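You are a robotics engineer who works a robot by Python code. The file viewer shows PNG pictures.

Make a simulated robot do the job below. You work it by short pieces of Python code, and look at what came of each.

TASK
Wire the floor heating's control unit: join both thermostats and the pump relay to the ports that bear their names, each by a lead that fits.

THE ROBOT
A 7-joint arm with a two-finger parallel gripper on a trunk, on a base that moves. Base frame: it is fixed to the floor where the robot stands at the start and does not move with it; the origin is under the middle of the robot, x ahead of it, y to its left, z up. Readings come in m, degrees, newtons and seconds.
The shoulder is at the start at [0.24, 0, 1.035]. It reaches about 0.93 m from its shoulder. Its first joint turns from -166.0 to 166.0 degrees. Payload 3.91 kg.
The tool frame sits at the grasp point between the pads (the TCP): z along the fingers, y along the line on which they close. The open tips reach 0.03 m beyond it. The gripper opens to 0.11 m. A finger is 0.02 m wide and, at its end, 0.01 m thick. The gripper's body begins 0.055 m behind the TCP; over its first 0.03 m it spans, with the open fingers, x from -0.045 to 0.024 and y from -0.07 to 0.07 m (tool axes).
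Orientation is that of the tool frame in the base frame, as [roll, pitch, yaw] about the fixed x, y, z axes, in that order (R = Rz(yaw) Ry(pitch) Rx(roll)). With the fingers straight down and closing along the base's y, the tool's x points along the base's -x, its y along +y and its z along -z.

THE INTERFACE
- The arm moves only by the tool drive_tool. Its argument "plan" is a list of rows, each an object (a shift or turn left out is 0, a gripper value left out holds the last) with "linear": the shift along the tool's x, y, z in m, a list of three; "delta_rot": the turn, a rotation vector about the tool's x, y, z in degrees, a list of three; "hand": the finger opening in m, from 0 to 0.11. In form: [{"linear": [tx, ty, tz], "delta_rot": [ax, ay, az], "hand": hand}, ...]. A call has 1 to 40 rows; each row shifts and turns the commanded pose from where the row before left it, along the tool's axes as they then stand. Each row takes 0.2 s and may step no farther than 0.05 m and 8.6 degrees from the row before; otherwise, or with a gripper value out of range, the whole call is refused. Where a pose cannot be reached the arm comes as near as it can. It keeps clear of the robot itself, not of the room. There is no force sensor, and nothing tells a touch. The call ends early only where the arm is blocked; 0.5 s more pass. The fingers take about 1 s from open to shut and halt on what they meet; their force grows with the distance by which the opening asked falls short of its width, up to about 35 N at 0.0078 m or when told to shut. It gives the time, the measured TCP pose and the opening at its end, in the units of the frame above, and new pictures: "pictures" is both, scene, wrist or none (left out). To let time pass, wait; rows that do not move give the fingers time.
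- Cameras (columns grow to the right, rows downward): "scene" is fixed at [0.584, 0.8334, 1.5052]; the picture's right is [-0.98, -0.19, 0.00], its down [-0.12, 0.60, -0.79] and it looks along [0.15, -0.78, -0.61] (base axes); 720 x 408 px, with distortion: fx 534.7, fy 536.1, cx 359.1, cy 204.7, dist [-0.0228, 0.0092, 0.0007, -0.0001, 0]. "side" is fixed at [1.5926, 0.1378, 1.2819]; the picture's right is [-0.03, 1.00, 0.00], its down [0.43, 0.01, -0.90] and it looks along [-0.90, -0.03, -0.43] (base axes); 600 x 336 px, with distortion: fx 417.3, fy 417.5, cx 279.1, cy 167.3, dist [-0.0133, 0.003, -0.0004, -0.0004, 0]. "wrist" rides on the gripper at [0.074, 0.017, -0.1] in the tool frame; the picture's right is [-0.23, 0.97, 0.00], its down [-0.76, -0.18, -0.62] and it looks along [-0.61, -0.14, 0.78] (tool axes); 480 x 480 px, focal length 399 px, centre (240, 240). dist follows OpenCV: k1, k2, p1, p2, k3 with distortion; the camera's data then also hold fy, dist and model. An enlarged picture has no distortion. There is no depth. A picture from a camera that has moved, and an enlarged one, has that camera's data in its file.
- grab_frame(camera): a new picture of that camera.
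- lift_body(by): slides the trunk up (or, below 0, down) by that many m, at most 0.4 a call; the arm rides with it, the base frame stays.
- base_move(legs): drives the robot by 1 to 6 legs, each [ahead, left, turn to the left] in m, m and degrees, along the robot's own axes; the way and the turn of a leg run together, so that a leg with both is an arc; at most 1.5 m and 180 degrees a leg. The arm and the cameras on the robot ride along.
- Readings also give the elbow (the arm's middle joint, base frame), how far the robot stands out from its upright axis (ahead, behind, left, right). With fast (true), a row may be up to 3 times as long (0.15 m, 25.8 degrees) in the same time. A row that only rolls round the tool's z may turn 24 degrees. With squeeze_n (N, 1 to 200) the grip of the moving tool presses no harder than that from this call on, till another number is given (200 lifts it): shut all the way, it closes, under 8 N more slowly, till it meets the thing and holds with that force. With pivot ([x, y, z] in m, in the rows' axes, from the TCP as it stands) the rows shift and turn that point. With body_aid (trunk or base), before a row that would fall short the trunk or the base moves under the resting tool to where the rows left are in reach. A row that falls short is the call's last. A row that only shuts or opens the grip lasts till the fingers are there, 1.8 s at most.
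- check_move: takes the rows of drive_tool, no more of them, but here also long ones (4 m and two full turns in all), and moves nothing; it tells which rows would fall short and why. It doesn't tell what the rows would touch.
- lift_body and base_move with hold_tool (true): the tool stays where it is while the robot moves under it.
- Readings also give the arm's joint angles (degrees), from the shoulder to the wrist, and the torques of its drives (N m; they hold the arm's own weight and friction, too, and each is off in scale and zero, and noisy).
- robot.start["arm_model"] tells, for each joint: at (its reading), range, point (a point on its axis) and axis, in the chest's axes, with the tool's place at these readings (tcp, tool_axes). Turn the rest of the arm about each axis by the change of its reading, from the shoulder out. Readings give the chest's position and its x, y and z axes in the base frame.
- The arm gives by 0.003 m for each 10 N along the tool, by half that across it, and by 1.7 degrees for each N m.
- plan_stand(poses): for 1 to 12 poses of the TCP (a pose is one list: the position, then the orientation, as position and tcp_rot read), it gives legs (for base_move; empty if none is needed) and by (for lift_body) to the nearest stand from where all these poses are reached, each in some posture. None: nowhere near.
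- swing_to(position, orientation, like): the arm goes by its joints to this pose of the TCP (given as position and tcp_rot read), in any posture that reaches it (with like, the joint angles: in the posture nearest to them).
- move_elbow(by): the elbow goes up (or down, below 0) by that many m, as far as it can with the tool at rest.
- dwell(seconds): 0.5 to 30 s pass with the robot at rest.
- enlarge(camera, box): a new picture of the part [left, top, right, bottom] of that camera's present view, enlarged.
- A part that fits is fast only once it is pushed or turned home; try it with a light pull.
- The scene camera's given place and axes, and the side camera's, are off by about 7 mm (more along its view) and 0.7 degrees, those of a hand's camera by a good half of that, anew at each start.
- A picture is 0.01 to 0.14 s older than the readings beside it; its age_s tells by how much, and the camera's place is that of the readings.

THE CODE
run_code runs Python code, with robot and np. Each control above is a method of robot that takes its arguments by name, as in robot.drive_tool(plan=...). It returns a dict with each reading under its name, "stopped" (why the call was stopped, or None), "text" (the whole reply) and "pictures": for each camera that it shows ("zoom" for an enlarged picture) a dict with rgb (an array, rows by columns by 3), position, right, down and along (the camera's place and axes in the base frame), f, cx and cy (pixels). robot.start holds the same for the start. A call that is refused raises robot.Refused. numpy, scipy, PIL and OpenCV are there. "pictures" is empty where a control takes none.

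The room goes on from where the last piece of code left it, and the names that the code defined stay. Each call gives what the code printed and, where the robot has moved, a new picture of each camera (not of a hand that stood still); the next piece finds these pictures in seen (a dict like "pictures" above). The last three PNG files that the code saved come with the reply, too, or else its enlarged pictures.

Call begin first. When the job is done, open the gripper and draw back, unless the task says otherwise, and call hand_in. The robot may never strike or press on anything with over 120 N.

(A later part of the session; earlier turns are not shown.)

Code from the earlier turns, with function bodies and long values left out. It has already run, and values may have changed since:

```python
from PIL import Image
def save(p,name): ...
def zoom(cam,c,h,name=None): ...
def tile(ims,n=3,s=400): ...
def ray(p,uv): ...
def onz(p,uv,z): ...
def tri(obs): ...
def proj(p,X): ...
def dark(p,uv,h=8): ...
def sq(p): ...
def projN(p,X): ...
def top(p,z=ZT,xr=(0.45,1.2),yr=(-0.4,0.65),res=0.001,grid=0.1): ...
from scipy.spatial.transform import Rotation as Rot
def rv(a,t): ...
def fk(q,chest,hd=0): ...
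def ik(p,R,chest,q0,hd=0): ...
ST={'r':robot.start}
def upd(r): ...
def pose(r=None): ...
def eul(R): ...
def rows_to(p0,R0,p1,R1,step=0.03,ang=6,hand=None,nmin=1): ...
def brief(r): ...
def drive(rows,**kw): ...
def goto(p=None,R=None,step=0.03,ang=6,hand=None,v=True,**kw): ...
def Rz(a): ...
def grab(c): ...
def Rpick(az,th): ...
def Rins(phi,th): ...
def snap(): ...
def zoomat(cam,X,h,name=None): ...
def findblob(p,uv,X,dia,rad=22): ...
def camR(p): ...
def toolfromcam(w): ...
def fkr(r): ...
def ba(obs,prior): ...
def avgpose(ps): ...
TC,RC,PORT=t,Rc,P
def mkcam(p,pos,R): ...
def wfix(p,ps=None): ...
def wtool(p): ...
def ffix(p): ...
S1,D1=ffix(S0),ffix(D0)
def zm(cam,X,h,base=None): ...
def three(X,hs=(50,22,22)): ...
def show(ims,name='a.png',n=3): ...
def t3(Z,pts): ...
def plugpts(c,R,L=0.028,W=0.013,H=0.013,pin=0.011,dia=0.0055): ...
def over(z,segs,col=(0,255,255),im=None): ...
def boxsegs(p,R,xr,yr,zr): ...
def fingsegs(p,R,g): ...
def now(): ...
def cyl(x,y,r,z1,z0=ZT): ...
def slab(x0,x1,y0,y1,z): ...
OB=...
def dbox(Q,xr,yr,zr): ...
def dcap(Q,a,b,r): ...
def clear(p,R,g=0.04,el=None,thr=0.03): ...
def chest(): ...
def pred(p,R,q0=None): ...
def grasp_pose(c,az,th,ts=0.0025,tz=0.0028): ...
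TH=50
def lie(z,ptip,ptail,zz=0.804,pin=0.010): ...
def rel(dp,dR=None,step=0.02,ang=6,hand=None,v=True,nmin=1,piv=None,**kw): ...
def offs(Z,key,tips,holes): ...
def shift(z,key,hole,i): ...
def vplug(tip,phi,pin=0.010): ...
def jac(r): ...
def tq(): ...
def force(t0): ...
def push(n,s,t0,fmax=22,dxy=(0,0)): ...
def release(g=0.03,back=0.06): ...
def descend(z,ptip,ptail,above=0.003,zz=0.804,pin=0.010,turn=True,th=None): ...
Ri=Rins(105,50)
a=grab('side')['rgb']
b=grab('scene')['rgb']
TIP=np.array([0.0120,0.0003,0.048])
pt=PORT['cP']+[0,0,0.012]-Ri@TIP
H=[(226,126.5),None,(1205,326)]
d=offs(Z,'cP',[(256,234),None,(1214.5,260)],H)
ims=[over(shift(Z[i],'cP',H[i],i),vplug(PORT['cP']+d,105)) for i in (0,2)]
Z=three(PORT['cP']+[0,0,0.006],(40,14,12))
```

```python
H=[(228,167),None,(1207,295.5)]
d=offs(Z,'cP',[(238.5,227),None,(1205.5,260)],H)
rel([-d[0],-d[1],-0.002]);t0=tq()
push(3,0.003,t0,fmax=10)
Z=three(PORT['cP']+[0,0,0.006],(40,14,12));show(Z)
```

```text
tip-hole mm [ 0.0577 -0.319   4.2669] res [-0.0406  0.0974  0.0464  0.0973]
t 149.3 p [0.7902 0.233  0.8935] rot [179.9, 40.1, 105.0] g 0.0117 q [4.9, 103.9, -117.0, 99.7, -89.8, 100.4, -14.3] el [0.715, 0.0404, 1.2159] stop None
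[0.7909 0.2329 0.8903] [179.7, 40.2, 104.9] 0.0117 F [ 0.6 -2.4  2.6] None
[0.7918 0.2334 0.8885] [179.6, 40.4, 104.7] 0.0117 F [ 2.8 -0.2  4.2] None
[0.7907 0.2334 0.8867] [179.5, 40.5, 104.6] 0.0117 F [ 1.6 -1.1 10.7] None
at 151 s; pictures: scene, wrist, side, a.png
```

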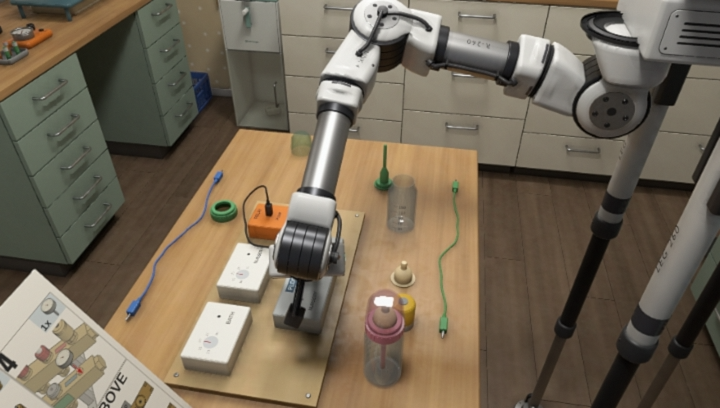

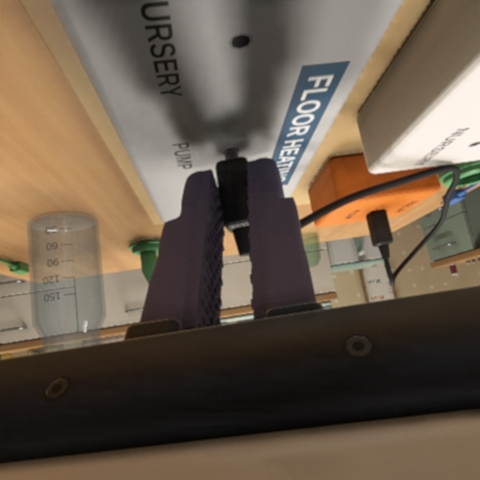

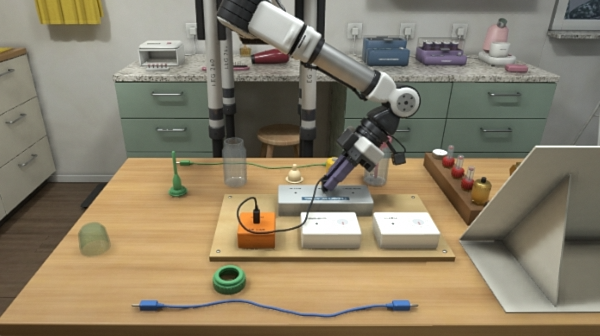

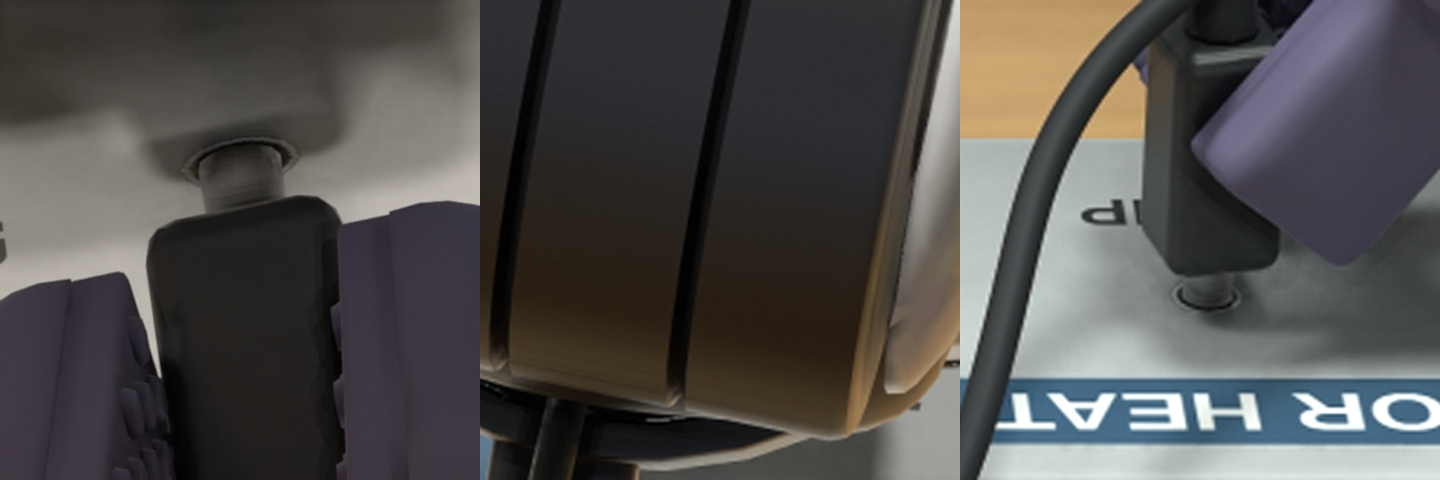

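```python
def unload(t0,target=0.0):
    for i in range(8):
        F=force(t0)[2]
        if F<target+1.2: break
        push(1,-min(0.003,max(0.0007,(F-target)*0.0003)),t0,99)
push(9,0.002,t0,fmax=22)
ims=[zm('side',PORT['cP']+[0,0,0.006],12)]
unload(t0,-3.5)
ims.append(zm('side',PORT['cP']+[0,0,0.006],12))
ims.append(over(shift(ims[-1],'cP',(1207,295.5),2),vplug(PORT['cP']-[0,0,0.010],105)));show(ims)
```

```text
[0.7912 0.2328 0.8861] [179.4, 40.5, 104.7] 0.0117 F [ 2.  -0.8 12. ] None
[0.79   0.2335 0.8841] [179.5, 40.5, 104.7] 0.0117 F [ 2.  -0.2 10.2] None
[0.7899 0.2344 0.8812] [179.5, 40.5, 104.7] 0.0117 F [ 1.9 -0.3 11.2] None
[0.7899 0.2344 0.881 ] [179.5, 40.5, 104.7] 0.0117 F [ 1.6  1.7 16.2] None
[0.7898 0.2345 0.8809] [179.4, 40.8, 104.6] 0.0117 F [ 1.7 -0.6 18.1] None
[0.7898 0.2347 0.8808] [179.4, 41.1, 104.5] 0.0117 F [ 1.3 -2.4 26.6] None
[0.7899 0.2347 0.8808] [179.5, 40.9, 104.7] 0.0117 F [ 2.5 -0.9 16.7] None
[0.7899 0.2345 0.8809] [179.5, 40.7, 104.6] 0.0117 F [ 2.5 -0.1 11.3] None
[0.79   0.2343 0.8811] [179.5, 40.3, 104.7] 0.0117 F [2.9 2.7 1.3] None
[0.7901 0.2341 0.8811] [179.7, 40.1, 104.9] 0.0117 F [ 3.7  2.1 -4.2] None
at 157 s; pictures: scene, wrist, side, a.png
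```

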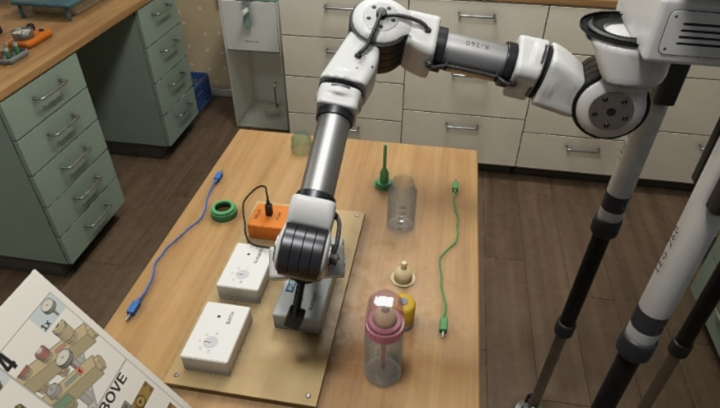

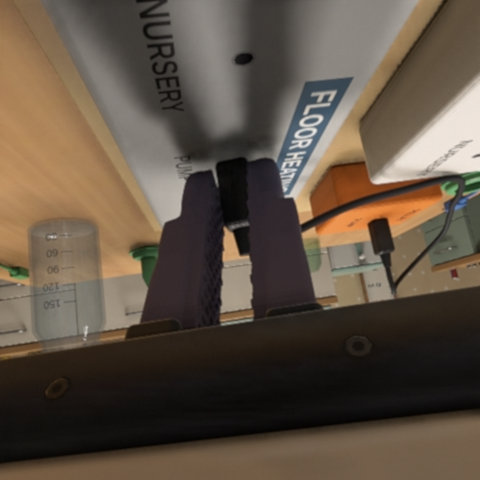

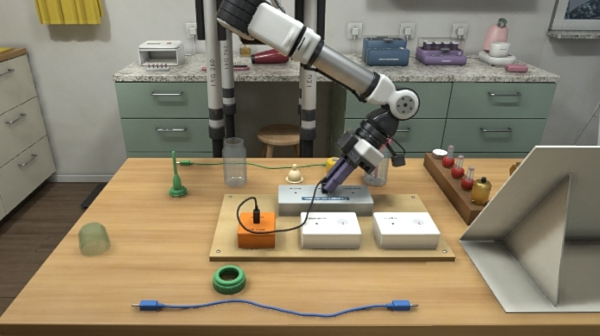

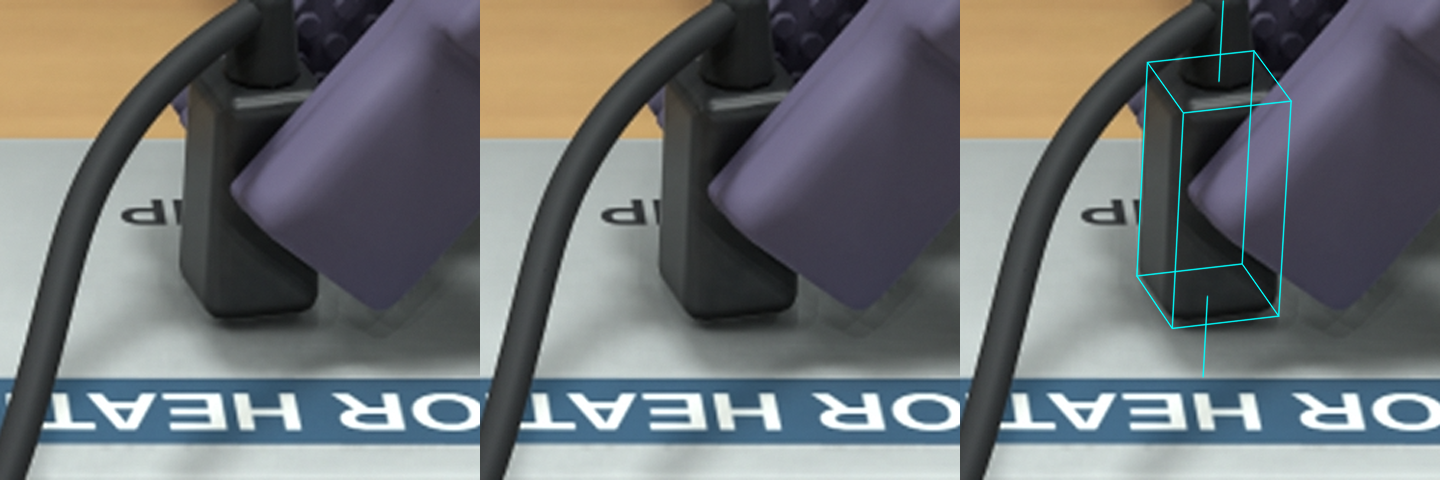

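```python
push(1,0.0015,t0)
release()
r=rel([0,0,0.10],step=0.025)
r=goto([0.88,0.17,1.08],Rpick(60,10),step=0.025)
r=goto([0.92,0.12,1.06],Rpick(0,10),step=0.025,hand=0.08)
save(robot.enlarge(camera='scene',box=[110,150,400,350])['pictures']['zoom'],'a.png')
save(robot.enlarge(camera='side',box=[190,165,450,300])['pictures']['zoom'],'b.png')
```

```text
[0.7901 0.2342 0.8811] [179.7, 40.1, 104.9] 0.0117 F [1.8 0.5 4.2] None
t 160.4 p [0.78   0.2701 0.9272] rot [179.7, 40.1, 104.7] g 0.03 q [0.8, 105.8, -114.0, 97.3, -86.0, 103.9, -13.8] el [0.7154, 0.0681, 1.2277] stop None
t 161.9 p [0.7812 0.2696 1.0257] rot [179.7, 40.1, 104.8] g 0.03 q [3.6, 114.4, -106.8, 97.7, -79.4, 109.7, -18.4] el [0.6932, 0.0532, 1.2847] stop None
t 164.7 p [0.8808 0.1694 1.0805] rot [-179.6, -10.1, 59.8] g 0.03 q [39.2, 104.9, -83.1, 96.7, -73.9, 84.9, -0.5] el [0.6497, -0.151, 1.2423] stop None
  err mm [ 0.8 -0.6  0.5] deg [ 0.284   0.2906 -0.1302]
t 167.1 p [0.9206 0.1213 1.0601] rot [180.0, -9.9, -0.1] g 0.0798 q [39.6, 110.4, -92.0, 93.7, -77.8, 81.0, 54.2] el [0.6429, -0.1487, 1.2678] stop None
  err mm [0.6 1.3 0.1] deg [ 0.0001  0.1    -0.1   ]
at 167 s; pictures: scene, wrist, side, a.png, b.png
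```

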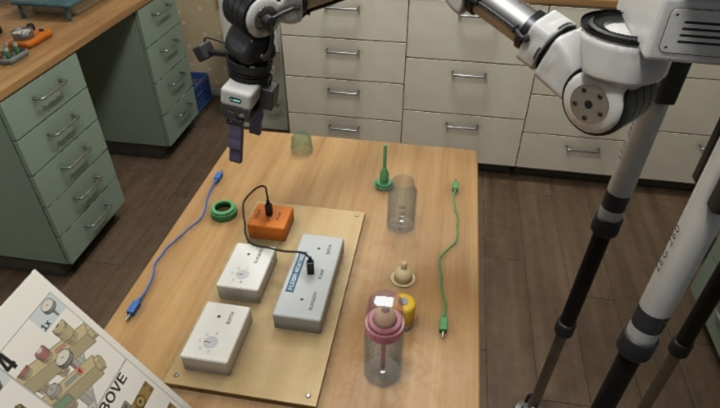

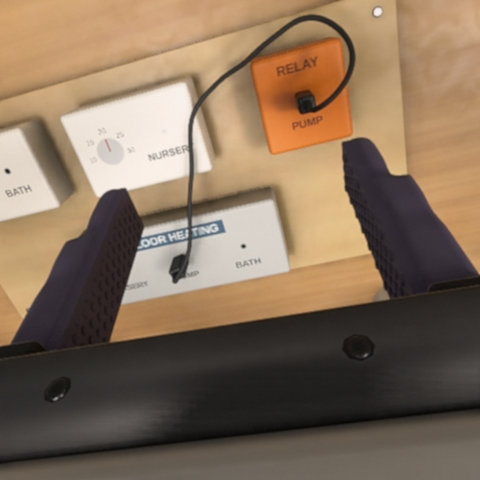

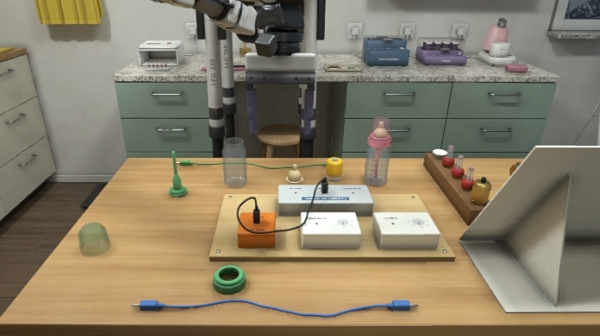

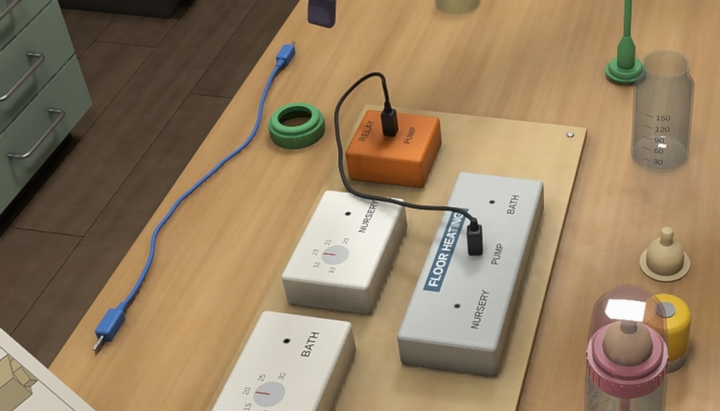

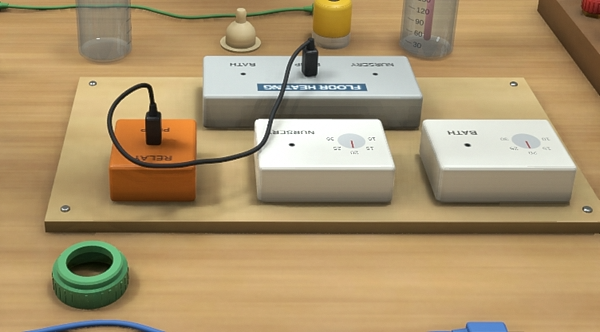

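```python
w=wfix(seen['wrist']);za=ffix(robot.enlarge(camera='scene',box=[110,150,400,350])['pictures']['zoom']);zb=ffix(robot.enlarge(camera='side',box=[190,165,450,300])['pictures']['zoom'])
def trace(pa,pts,pb,ptsb):
    B=np.array(ptsb,float);B=np.vstack([np.linspace(B[i],B[i+1],15) for i in range(len(B)-1)]);out=[];j0=0
    for a in pts:
        c=[tri([(pa,a),(pb,b)]) for b in B];j=j0+int(np.argmin([e[0] for X,e in c[j0:j0+45]]));j0=j;out.append(c[j][0])
    return np.array(out)
blk=trace(za,[(386,95),(378,74),(350,88),(337,120),(342,170),(360,197),(410,207),(460,210),(474,222)],zb,[(153,100),(143,84),(118,98),(109,125),(125,160),(165,164),(215,161),(258,151),(275,120),(288,70),(308,40)])
print(blk)
OB['black']=np.vstack([np.linspace(blk[i],blk[i+1],6) for i in range(len(blk)-1)]);OB['plug_relay']=cyl(*PORT['relay'][:2],0.008,0.885,0.846);OB['plug_cP']=cyl(*PORT['cP'][:2],0.008,0.885,0.846)
ch0=np.array(ST['r']['chest position'])
def test(p,R,q0,dch=(0,0,0),g=0.036,thr=0.035):
    q,e=ik(np.array(p),R,ch0+dch,np.array(q0,float));el=fk(q,ch0+dch)[2][3];print(q.round(),round(e,2),el,clear(p,R,g,el,thr))
dch=np.array([0.02,0.05,0])
for az in (-75,-65):
    test(*grasp_pose([1.099,-0.08,0.804],az,TH),[40,100,-110,60,-90,90,120],dch)
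for az in (75,65):
    test(*grasp_pose([1.085,0.319,0.804],az,TH),[20,100,-90,60,-90,50,0],dch)
TIP2=np.array([0.014,0.0003,0.0505])
for ph in (-50,-35,-20):
    R=Rins(ph,50);test(PORT['tN']-[0,0,0.013]-R@TIP2,R,[30,100,-90,60,-60,90,100],dch,0.03)
for ph in (90,105):
    R=Rins(ph,50);test(PORT['cN']-[0,0,0.013]-R@TIP2,R,[5,100,-110,90,-90,100,-20],dch,0.03)
```

```text
[[0.9185 0.0754 0.8899]
 [0.9324 0.0555 0.898 ]
 [0.9644 0.053  0.8745]
 [0.9681 0.0836 0.8584]
 [0.9434 0.1387 0.8474]
 [0.9164 0.1668 0.8438]
 [0.863  0.184  0.8569]
 [0.8087 0.2099 0.8872]
 [0.7959 0.2121 0.8797]]
[  17.   87. -127.   41. -115.   76.  113.] 0.0 [0.7307 0.0137 1.1033] ['table/tip 1', 'ring/motor 11', 'table/fing 18', 'table/motor 28', 'ring/body 32']
[  23.   91. -128.   55. -119.   71.  114.] 0.0 [ 0.722  -0.0252  1.1275] ['table/tip 1', 'ring/motor 13', 'table/fing 18', 'table/motor 28', 'ring/body 34']
[ 20.  69. -82.  48. -66.  53. -66.] 0.01 [0.7101 0.0097 1.0227] ['table/tip 1', 'table/fing 18', 'table/motor 28']
[ 25.  67. -84.  59. -78.  43. -47.] 0.0 [ 0.6973 -0.018   1.0111] ['table/tip 1', 'table/fing 18', 'tN/body 25', 'table/motor 28']
[ 34.  81. -93.  64. -58.  91.  79.] 0.0 [ 0.6934 -0.079   1.0853] ['black/tip 4', 'tN/tip 4', 'plug_relay/body 15', 'black/body 19', 'black/cam 24', 'tN/fing 24', 'black/fing 26']
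[ 26.  81. -94.  54. -59. 100.  64.] 0.0 [ 0.7145 -0.0345  1.0901] ['tN/tip 4', 'black/tip 7', 'plug_relay/body 20', 'tN/fing 24', 'black/fing 25', 'black/body 26']
[ 18.  82. -95.  44. -62. 108.  49.] 0.0 [0.7293 0.0124 1.0953] ['tN/tip 4', 'black/tip 7', 'tN/fing 24', 'black/fing 25']
[   3.   98. -114.   93.  -85.  106.   -3.] 0.0 [0.7397 0.1016 1.181 ] ['ctl/tip 5', 'ctl/fing 25']
[   4.  100. -115.  101.  -92.  103.  -11.] 0.0 [0.7385 0.0973 1.1926] ['ctl/tip 4', 'pink/body 24', 'ctl/fing 24']
at 167 s; pictures: 301_zoom.png, 302_zoom.png
```

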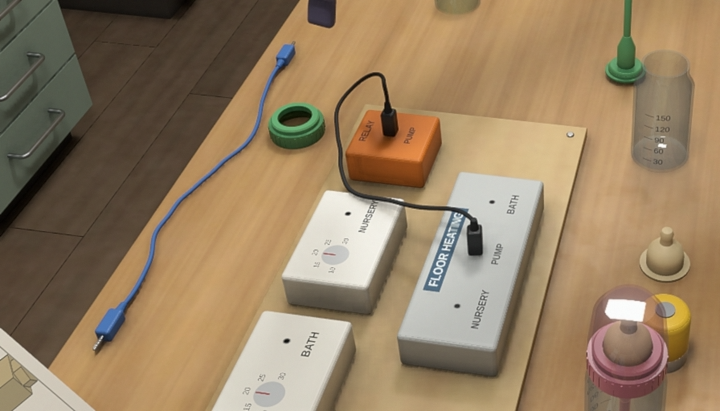

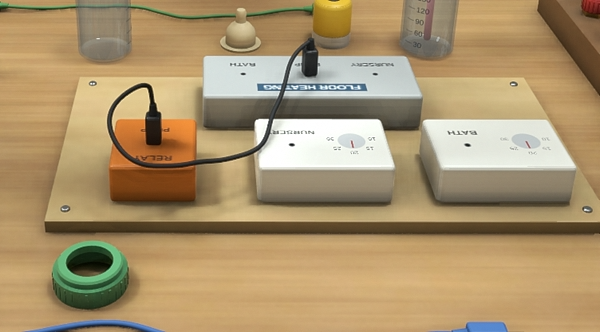

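```python
r=upd(robot.base_move(legs=[[0.018,0.04,0]]));brief(r);print(r['robot x, y, heading'],r['chest position'])
cA=np.array([1.099,-0.08,0.804]);pg,Rg=grasp_pose(cA,-72,TH)
r=goto([1.02,0.0,1.03],Rpick(-50,25),step=0.025,ang=6,hand=0.04)
r=goto(pg+[0,0,0.10],Rg,step=0.02,ang=5);print(clear(*pose(),0.04,r['elbow'],0.05))
r=goto(pg+[0,0,0.03],Rg,step=0.015);print(clear(*pose(),0.04,r['elbow'],0.05))
Z=three(cA,(70,30,30));show(Z)
```

```text
t 168.4 p [0.9377 0.1606 1.0599] rot [179.7, -9.9, 0.2] g 0.0798 q [39.7, 110.4, -92.0, 93.8, -77.8, 81.0, 54.0] el [0.6591, -0.1091, 1.2713] stop None
[0.1388, 0.0796, 0.1] [0.2782, 0.0796, 1.1448]
t 170.7 p [ 1.021  -0.0008  1.0303] rot [-179.9, -25.0, -50.1] g 0.0396 q [41.6, 108.8, -101.9, 81.7, -94.8, 80.8, 90.7] el [0.6564, -0.121, 1.2538] stop None
  err mm [ 1.  -0.8  0.3] deg [ 0.0582 -0.0695 -0.0577]
t 172.5 p [ 1.0904 -0.0608  0.9266] rot [-179.7, -49.8, -72.3] g 0.0396 q [23.2, 96.9, -120.7, 55.6, -115.3, 82.7, 111.1] el [0.717, -0.0314, 1.1711] stop None
  err mm [-1.9158 -1.3717 -0.4478] deg [ 0.2496 -0.1226 -0.0705]
[]
t 174.0 p [ 1.0942 -0.0575  0.859 ] rot [179.5, -50.2, -71.5] g 0.0396 q [19.5, 89.6, -123.1, 48.2, -117.8, 79.1, 112.2] el [0.7261, -0.0115, 1.1257] stop None
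  err mm [1.8842 1.9283 1.9522] deg [-0.2904  0.242   0.1164]
['table/tip 33', 'ring/motor 40', 'table/fing 50']
at 174 s; pictures: scene, wrist, side, a.png
```

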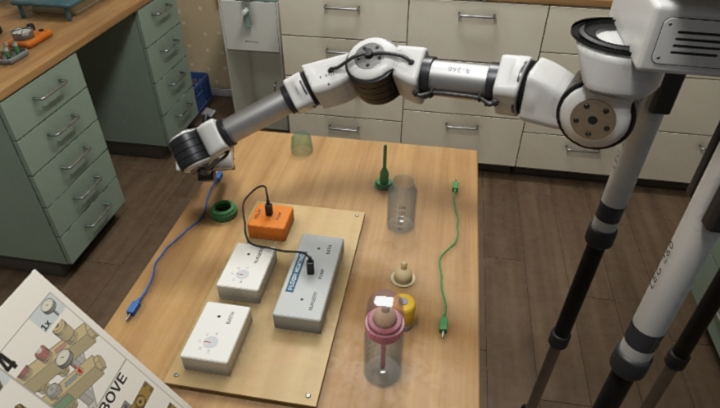

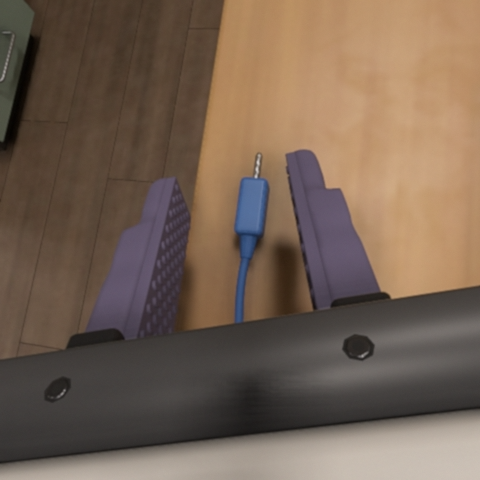

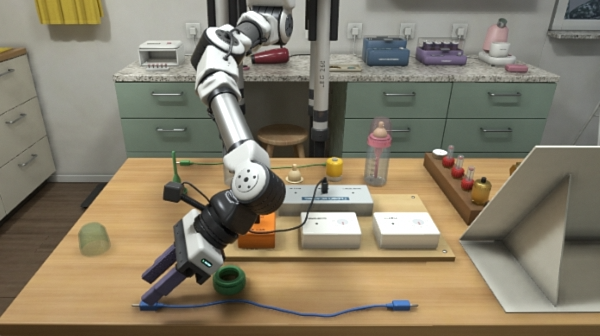

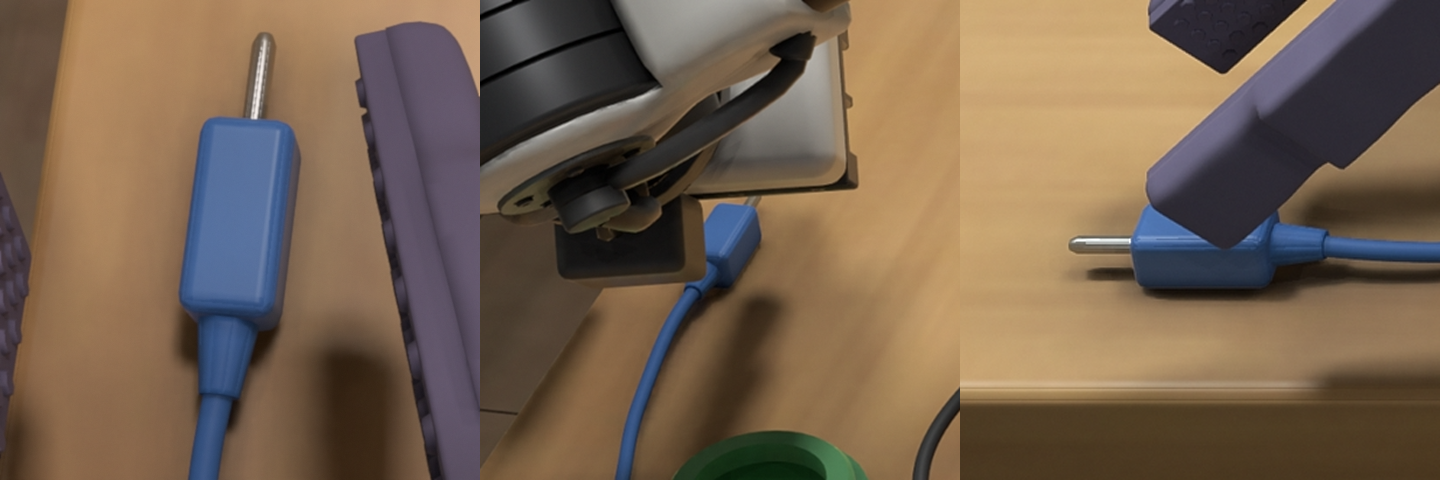

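```python
tip=t3(Z,[(264,32),None,(1069,244)]);tail=t3(Z,[(217,396),(693,287),(1326,244)])
print(np.linalg.norm(tip-tail),np.degrees(np.arctan2(*(tip-tail)[1::-1])))
print([onz(Z[2],(u-960,244),0.804) for u in (1069,1133,1274,1326)])
az=np.degrees(np.arctan2(*(tip-tail)[1::-1]));u=Rz(az)[:,0]
show([over(z,plugpts(tail+u*0.0245,Rz(az),0.028,0.013,0.013,0.014)) for z in Z])
ch0=np.array(ST['r']['chest position'])
for a in (-78,-82,-86): test(*grasp_pose([1.099,-0.08,0.804],a,TH),ST['r']['joint angles'])
```

```text
[ 1.1    -0.1079  0.8048] [1.6755 1.6755]
[ 1.0983 -0.0573  0.8044] [1.4709 0.3173 1.6909]
0.050647841265563806 -88.09811811148654
[array([ 1.0997, -0.1065,  0.804 ]), array([ 1.0993, -0.0938,  0.804 ]), array([ 1.0984, -0.066 ,  0.804 ]), array([ 1.0981, -0.0557,  0.804 ])]
[  14.   84. -123.   34. -116.   79.  111.] 0.0 [0.7308 0.0249 1.0866] ['table/tip 1', 'ring/motor 10', 'table/fing 18', 'table/motor 28', 'ring/body 30']
[   8.   80. -121.   21. -115.   80.  107.] 0.0 [0.7305 0.0622 1.0662] ['table/tip 1', 'ring/motor 10', 'table/fing 18', 'table/motor 28', 'ring/body 29']
[   3.   78. -124.   11. -110.   79.  105.] 6.25 [0.7276 0.088  1.0532] ['table/tip 1', 'ring/motor 10', 'table/fing 18', 'ring/body 26', 'table/motor 28']
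at 174 s; pictures: a.png
```

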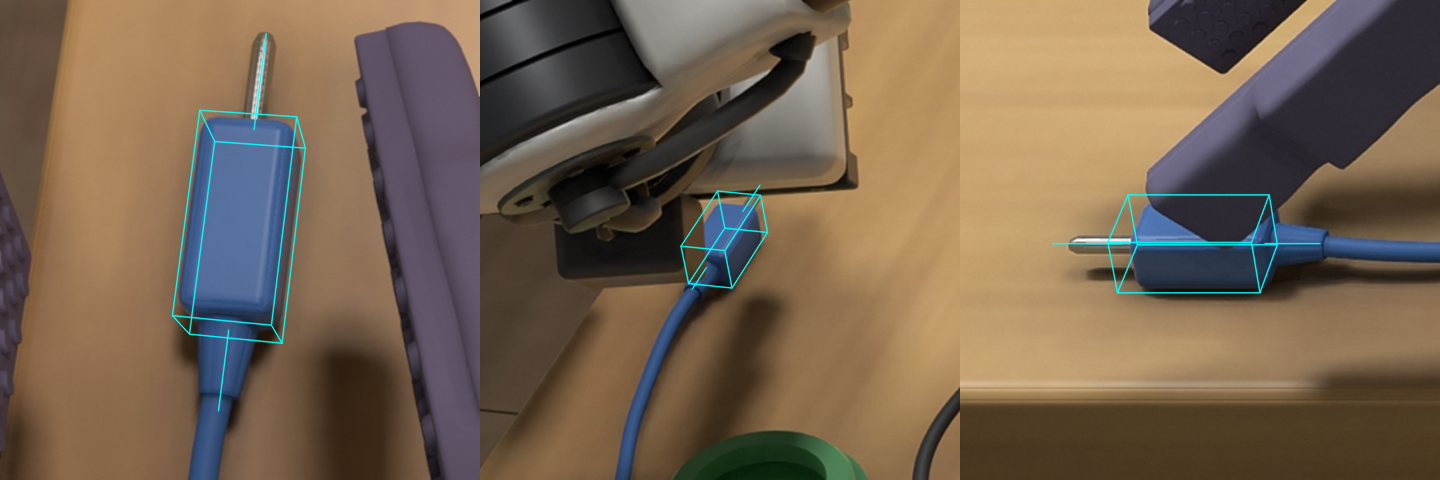

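```python
def descend(z,ptip,ptail,above=0.003,zz=0.804,pin=0.014,turn=True,th=None,azo=None):
    c,az=lie(z,ptip,ptail,zz,pin)
    pw,Rw=toolfromcam(grab('wrist'));pg,Rg=grasp_pose(c,az if azo is None else azo,th or TH);d=pg-pw;d[2]=pg[2]-now()[0][2]+above
    dR=Rg@Rw.T;print('d',d,'dR',np.degrees(Rot.from_matrix(dR).as_rotvec()))
    if not turn: d=d+(Rg-Rw)@[0,0,0.0315];dR=None
    rel(d,dR,step=0.007);print('left',pg-now()[0]);return c
c=descend(Z[0],(264,32),(217,396),above=0.005,azo=-77)
Z=three(c,(70,20,20));show(Z+[zm('scene',[1.05,0.02,0.83],35),zm('side',[1.05,0.02,0.83],45)])
```

```text
len 0.05128953978231586 c [ 1.0996 -0.0824  0.804 ] az -88.22820505023284
d [ 0.0009 -0.0037 -0.0267] dR [ 0.2077 -0.3172 -4.925 ]
t 175.1 p [ 1.0921 -0.0615  0.8329] rot [-179.9, -50.2, -76.9] g 0.0396 q [15.4, 84.9, -122.9, 37.9, -117.0, 79.2, 112.1] el [0.7297, 0.0121, 1.0957] stop None
left [ 0.0017 -0.0003 -0.0056]
at 175 s; pictures: scene, wrist, side, a.png
```

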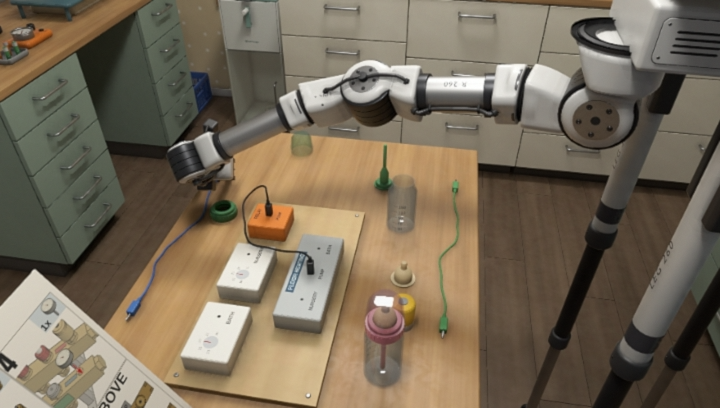

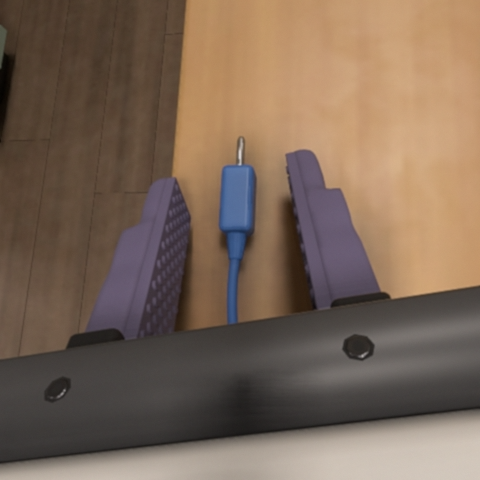

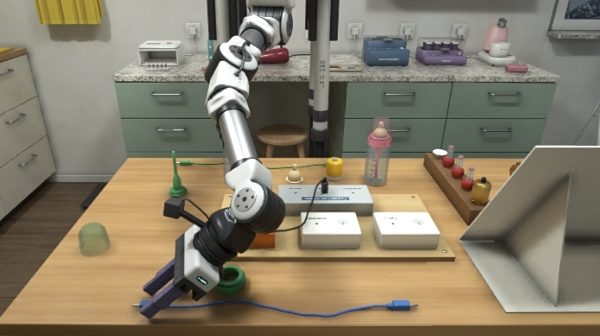

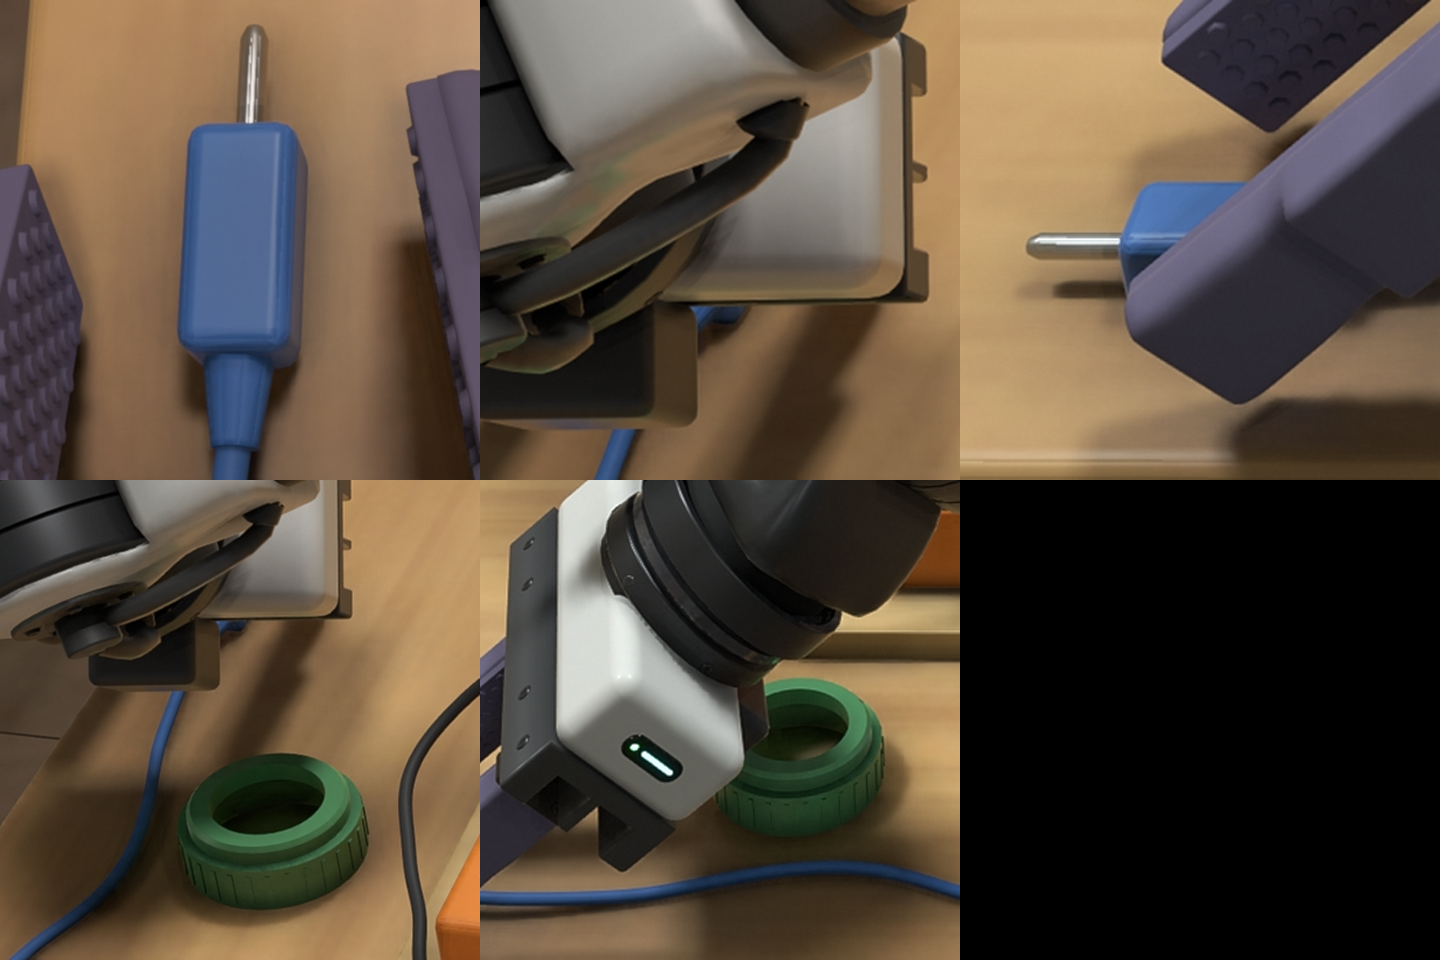

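```python
c=descend(Z[0],(254,24),(234,448),above=0.0005,azo=-77,turn=False)
print(tq())
r=drive([{'hand':0.022},{},{'hand':0.014},{},{'hand':0.0},{},{}]);brief(r)
Z0=three(c,(70,20,20))
rel([0,0,0.03],step=0.01)
Z=three(c+[0,0,0.03],(70,20,20));show([Z0[0],Z0[2],Z[0],Z[2]],n=2)
```

```text
len 0.05145906820788165 c [ 1.0994 -0.0817  0.804 ] az -88.03772608382441
d [ 0.0007 -0.0001 -0.0051] dR [ 0.1635  0.0676 -0.1728]
t 175.6 p [ 1.0935 -0.0601  0.8275] rot [180.0, -50.2, -76.9] g 0.0396 q [15.0, 84.2, -123.0, 36.9, -117.2, 78.8, 112.0] el [0.7292, 0.0163, 1.0909] stop None
left [ 0.0012  0.0001 -0.0001]
[ 1.2  24.74  4.23 -3.04 -0.53 -0.09 -0.15]
t 178.0 p [ 1.0935 -0.062   0.8273] rot [180.0, -50.0, -76.9] g 0.012 q [14.9, 84.1, -122.9, 36.4, -117.0, 78.6, 111.6] el [0.7296, 0.0189, 1.089] stop None
t 179.3 p [ 1.0935 -0.0607  0.855 ] rot [-180.0, -49.9, -76.9] g 0.012 q [16.8, 87.6, -122.2, 41.0, -116.4, 80.8, 111.7] el [0.73, 0.0029, 1.1128] stop None
at 179 s; pictures: scene, wrist, side, a.png
```

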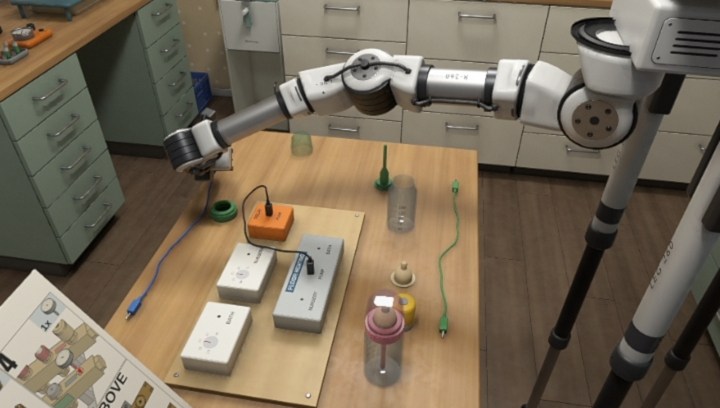

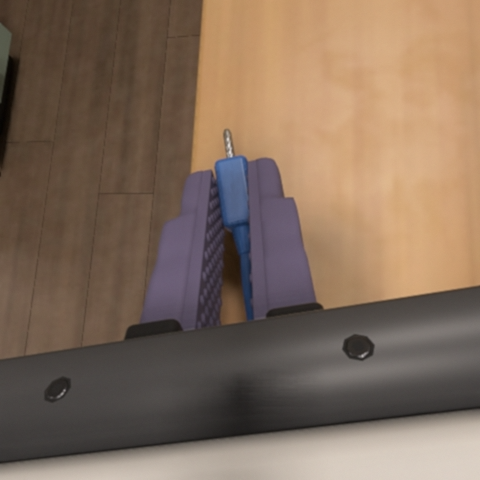

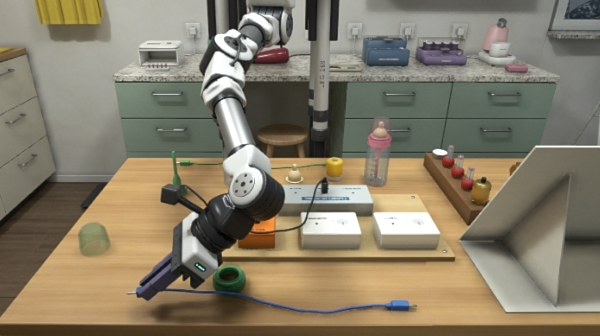

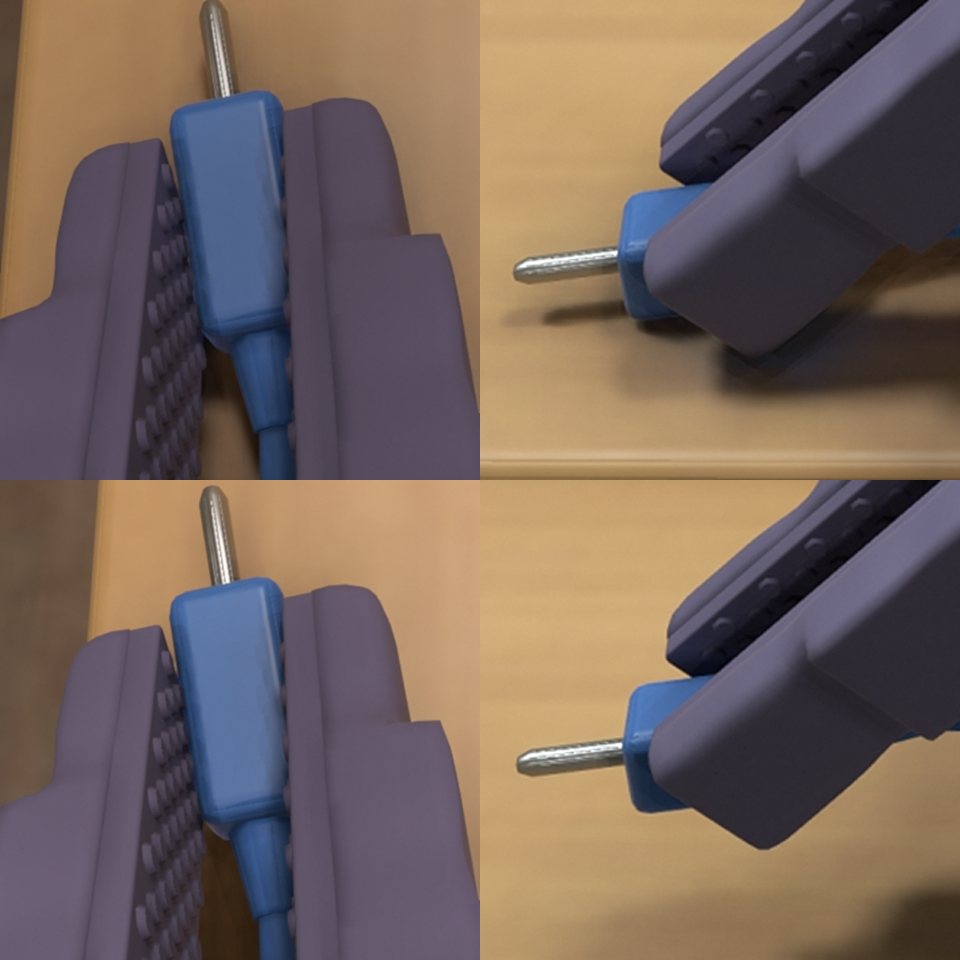

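```python
r=goto([1.09,-0.02,0.93],Rpick(-72,47),step=0.012,ang=4)
r=goto([1.06,0.05,1.01],Rpick(-65,30),step=0.012,ang=4)
a=grab('side')['rgb']
r=goto([0.98,0.12,1.03],Rpick(-50,0),step=0.012,ang=4)
Image.fromarray(a.astype(np.uint8)).save('a.png')
```

```text
t 181.2 p [ 1.0906 -0.0208  0.9289] rot [179.8, -47.1, -71.8] g 0.012 q [20.3, 96.5, -118.4, 54.4, -113.5, 85.1, 110.6] el [0.7288, -0.0165, 1.1722] stop None
  err mm [ 0.6 -0.8 -1.1] deg [-0.1374  0.0985  0.0536]
t 183.7 p [1.06   0.05   1.0114] rot [-179.8, -30.1, -64.8] g 0.012 q [26.0, 104.4, -105.7, 65.8, -99.8, 88.8, 103.6] el [0.7081, -0.0425, 1.2285] stop None
  err mm [0.  0.  1.4] deg [-0.0171 -0.1992  0.3002]
t 185.9 p [0.9798 0.1195 1.0299] rot [-179.8, 0.2, -50.0] g 0.012 q [35.0, 101.3, -90.8, 76.3, -78.7, 91.7, 91.5] el [0.6841, -0.0952, 1.2185] stop None
  err mm [-0.2 -0.5 -0.1] deg [ 0.2818 -0.0247 -0.0003]
at 186 s; pictures: scene, wrist, side, a.png
```

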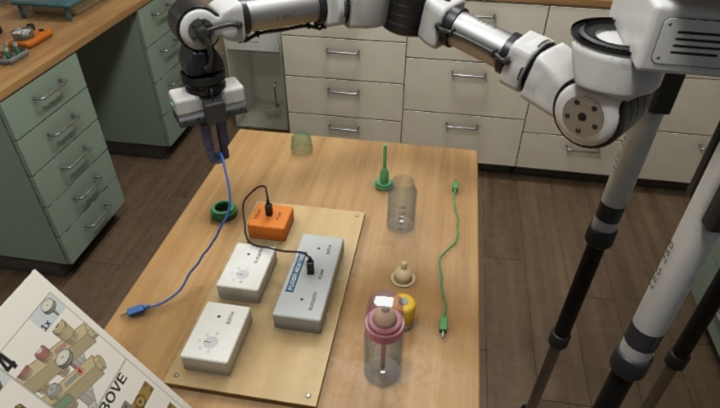

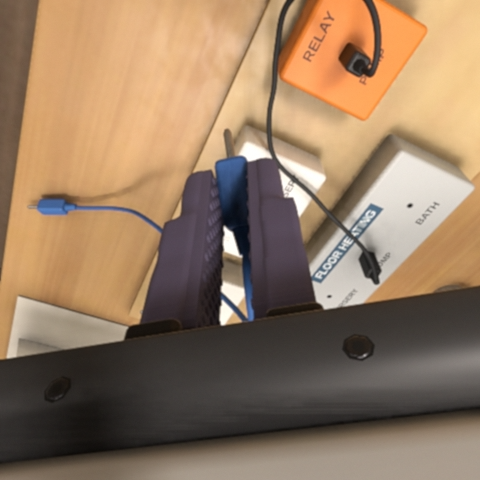

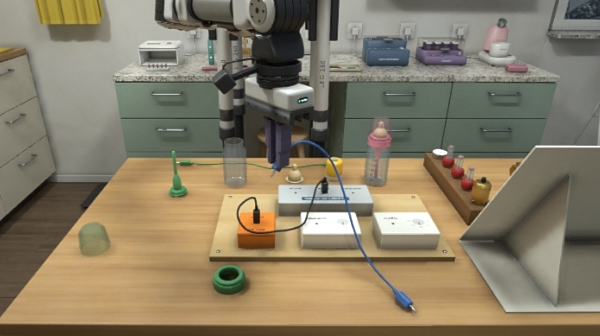

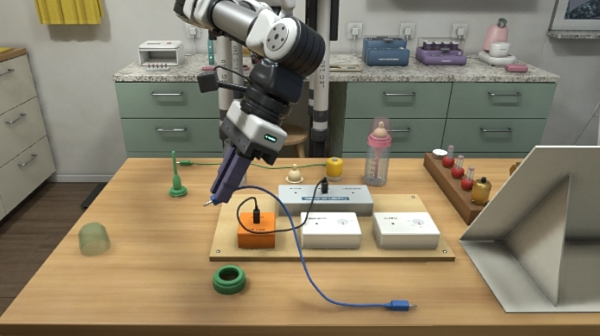

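```python
Ri=Rins(-35,50);TIP2=np.array([0.0146,0.0003,0.0513])
pt=PORT['tN']+[0,0,0.012]-Ri@TIP2
r=goto(pt+[0.005,0,0.08],Rins(-38,58),step=0.012,ang=4)
r=goto(pt+[0,0,0.03],Ri,step=0.01,ang=4);print(clear(*pose(),0.012,r['elbow'],0.05))
r=goto(pt,Ri,step=0.008);print(clear(*pose(),0.012,r['elbow'],0.05))
Z=three(PORT['tN']+[0,0,0.014],(60,20,18));show(Z)
```

```text
t 188.8 p [0.9405 0.1781 0.9876] rot [179.8, 31.9, -38.1] g 0.012 q [28.9, 89.2, -86.3, 63.3, -61.4, 101.7, 76.7] el [0.7124, -0.0644, 1.1442] stop None
  err mm [-1.2982 -0.9081  1.0486] deg [-0.1953  0.0258  0.0058]
t 190.4 p [0.9366 0.1808 0.9365] rot [179.7, 39.8, -35.4] g 0.012 q [25.9, 83.6, -87.6, 55.8, -59.8, 104.4, 69.6] el [0.7147, -0.044, 1.111] stop None
  err mm [-0.1982  1.7919 -0.0514] deg [-0.3034 -0.0308 -0.2076]
[]
t 191.6 p [0.9363 0.1788 0.9047] rot [-179.8, 40.0, -35.1] g 0.012 q [25.7, 81.3, -88.8, 54.6, -61.1, 102.7, 67.4] el [0.7131, -0.0426, 1.091] stop None
  err mm [-0.4982 -0.2081 -1.8514] deg [ 0.1254 -0.088  -0.2286]
['tN/tip 28', 'black/tip 30', 'plug_relay/body 39', 'black/body 39', 'tN/fing 49', 'black/fing 49']
at 192 s; pictures: scene, wrist, side, a.png
```

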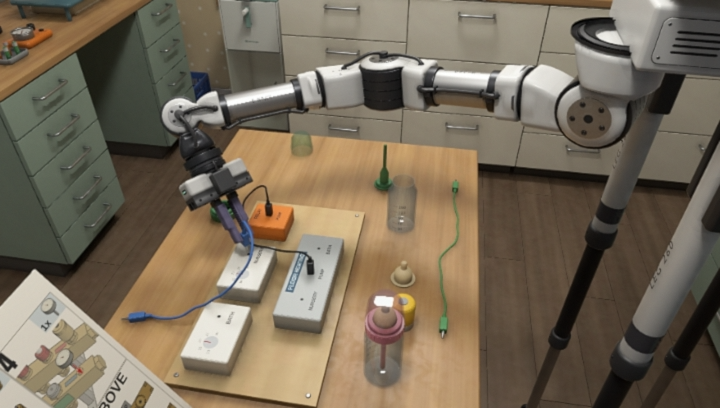

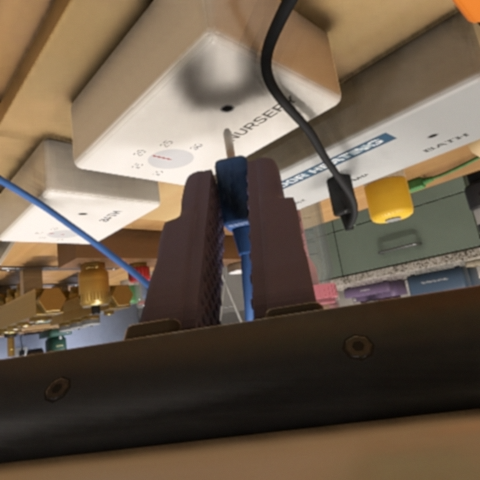

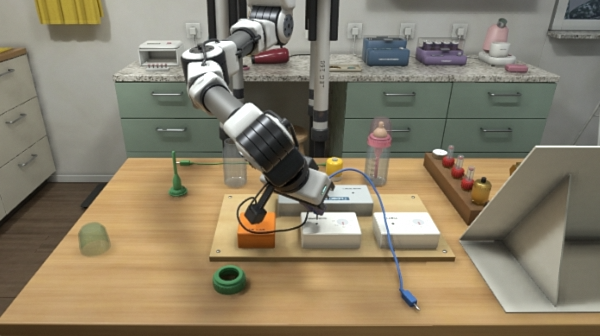

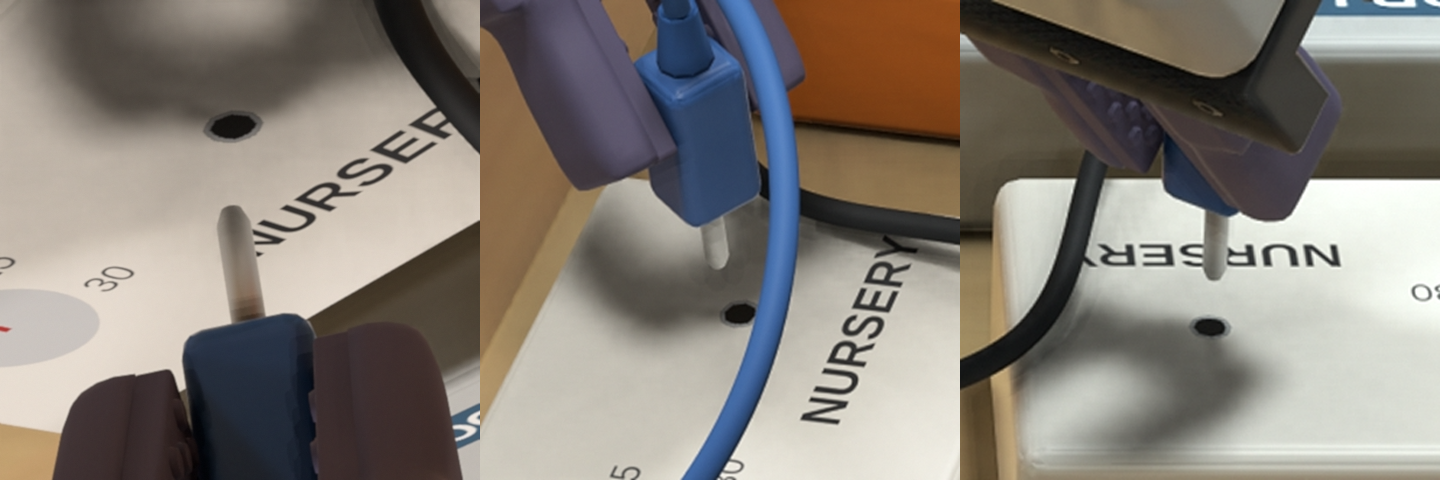

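```python
print(tri([(S1,(137,317)),(D1,(409,298))]))
H=[(233,126.5),(740,314),(1209.5,327)]
d=offs(Z,'tN',[(231.5,208),(718,266),(1214,278)],H)
ims=[over(shift(Z[i],'tN',H[i],i),vplug(PORT['tN']+d,-35,0.014)) for i in (0,1,2)]
rel([-d[0],-d[1],0.003-d[2]],step=0.005)
Z=three(PORT['tN']+[0,0,0.006],(40,14,12));show(Z+ims)
```

```text
(array([1.0693, 0.3341, 0.8043]), [np.float64(8.876959163288972e-05), np.float64(8.876959163289643e-05)])
tip-hole mm [2.0421 0.1219 9.5227] res [-0.1209  0.0143  0.0922 -0.0238 -0.0398  0.0008]
t 192.3 p [0.9351 0.1783 0.9   ] rot [-179.9, 40.0, -35.1] g 0.012 q [25.8, 80.8, -89.1, 54.8, -61.4, 102.3, 67.1] el [0.713, -0.0435, 1.0892] stop None
at 192 s; pictures: scene, wrist, side, a.png
```

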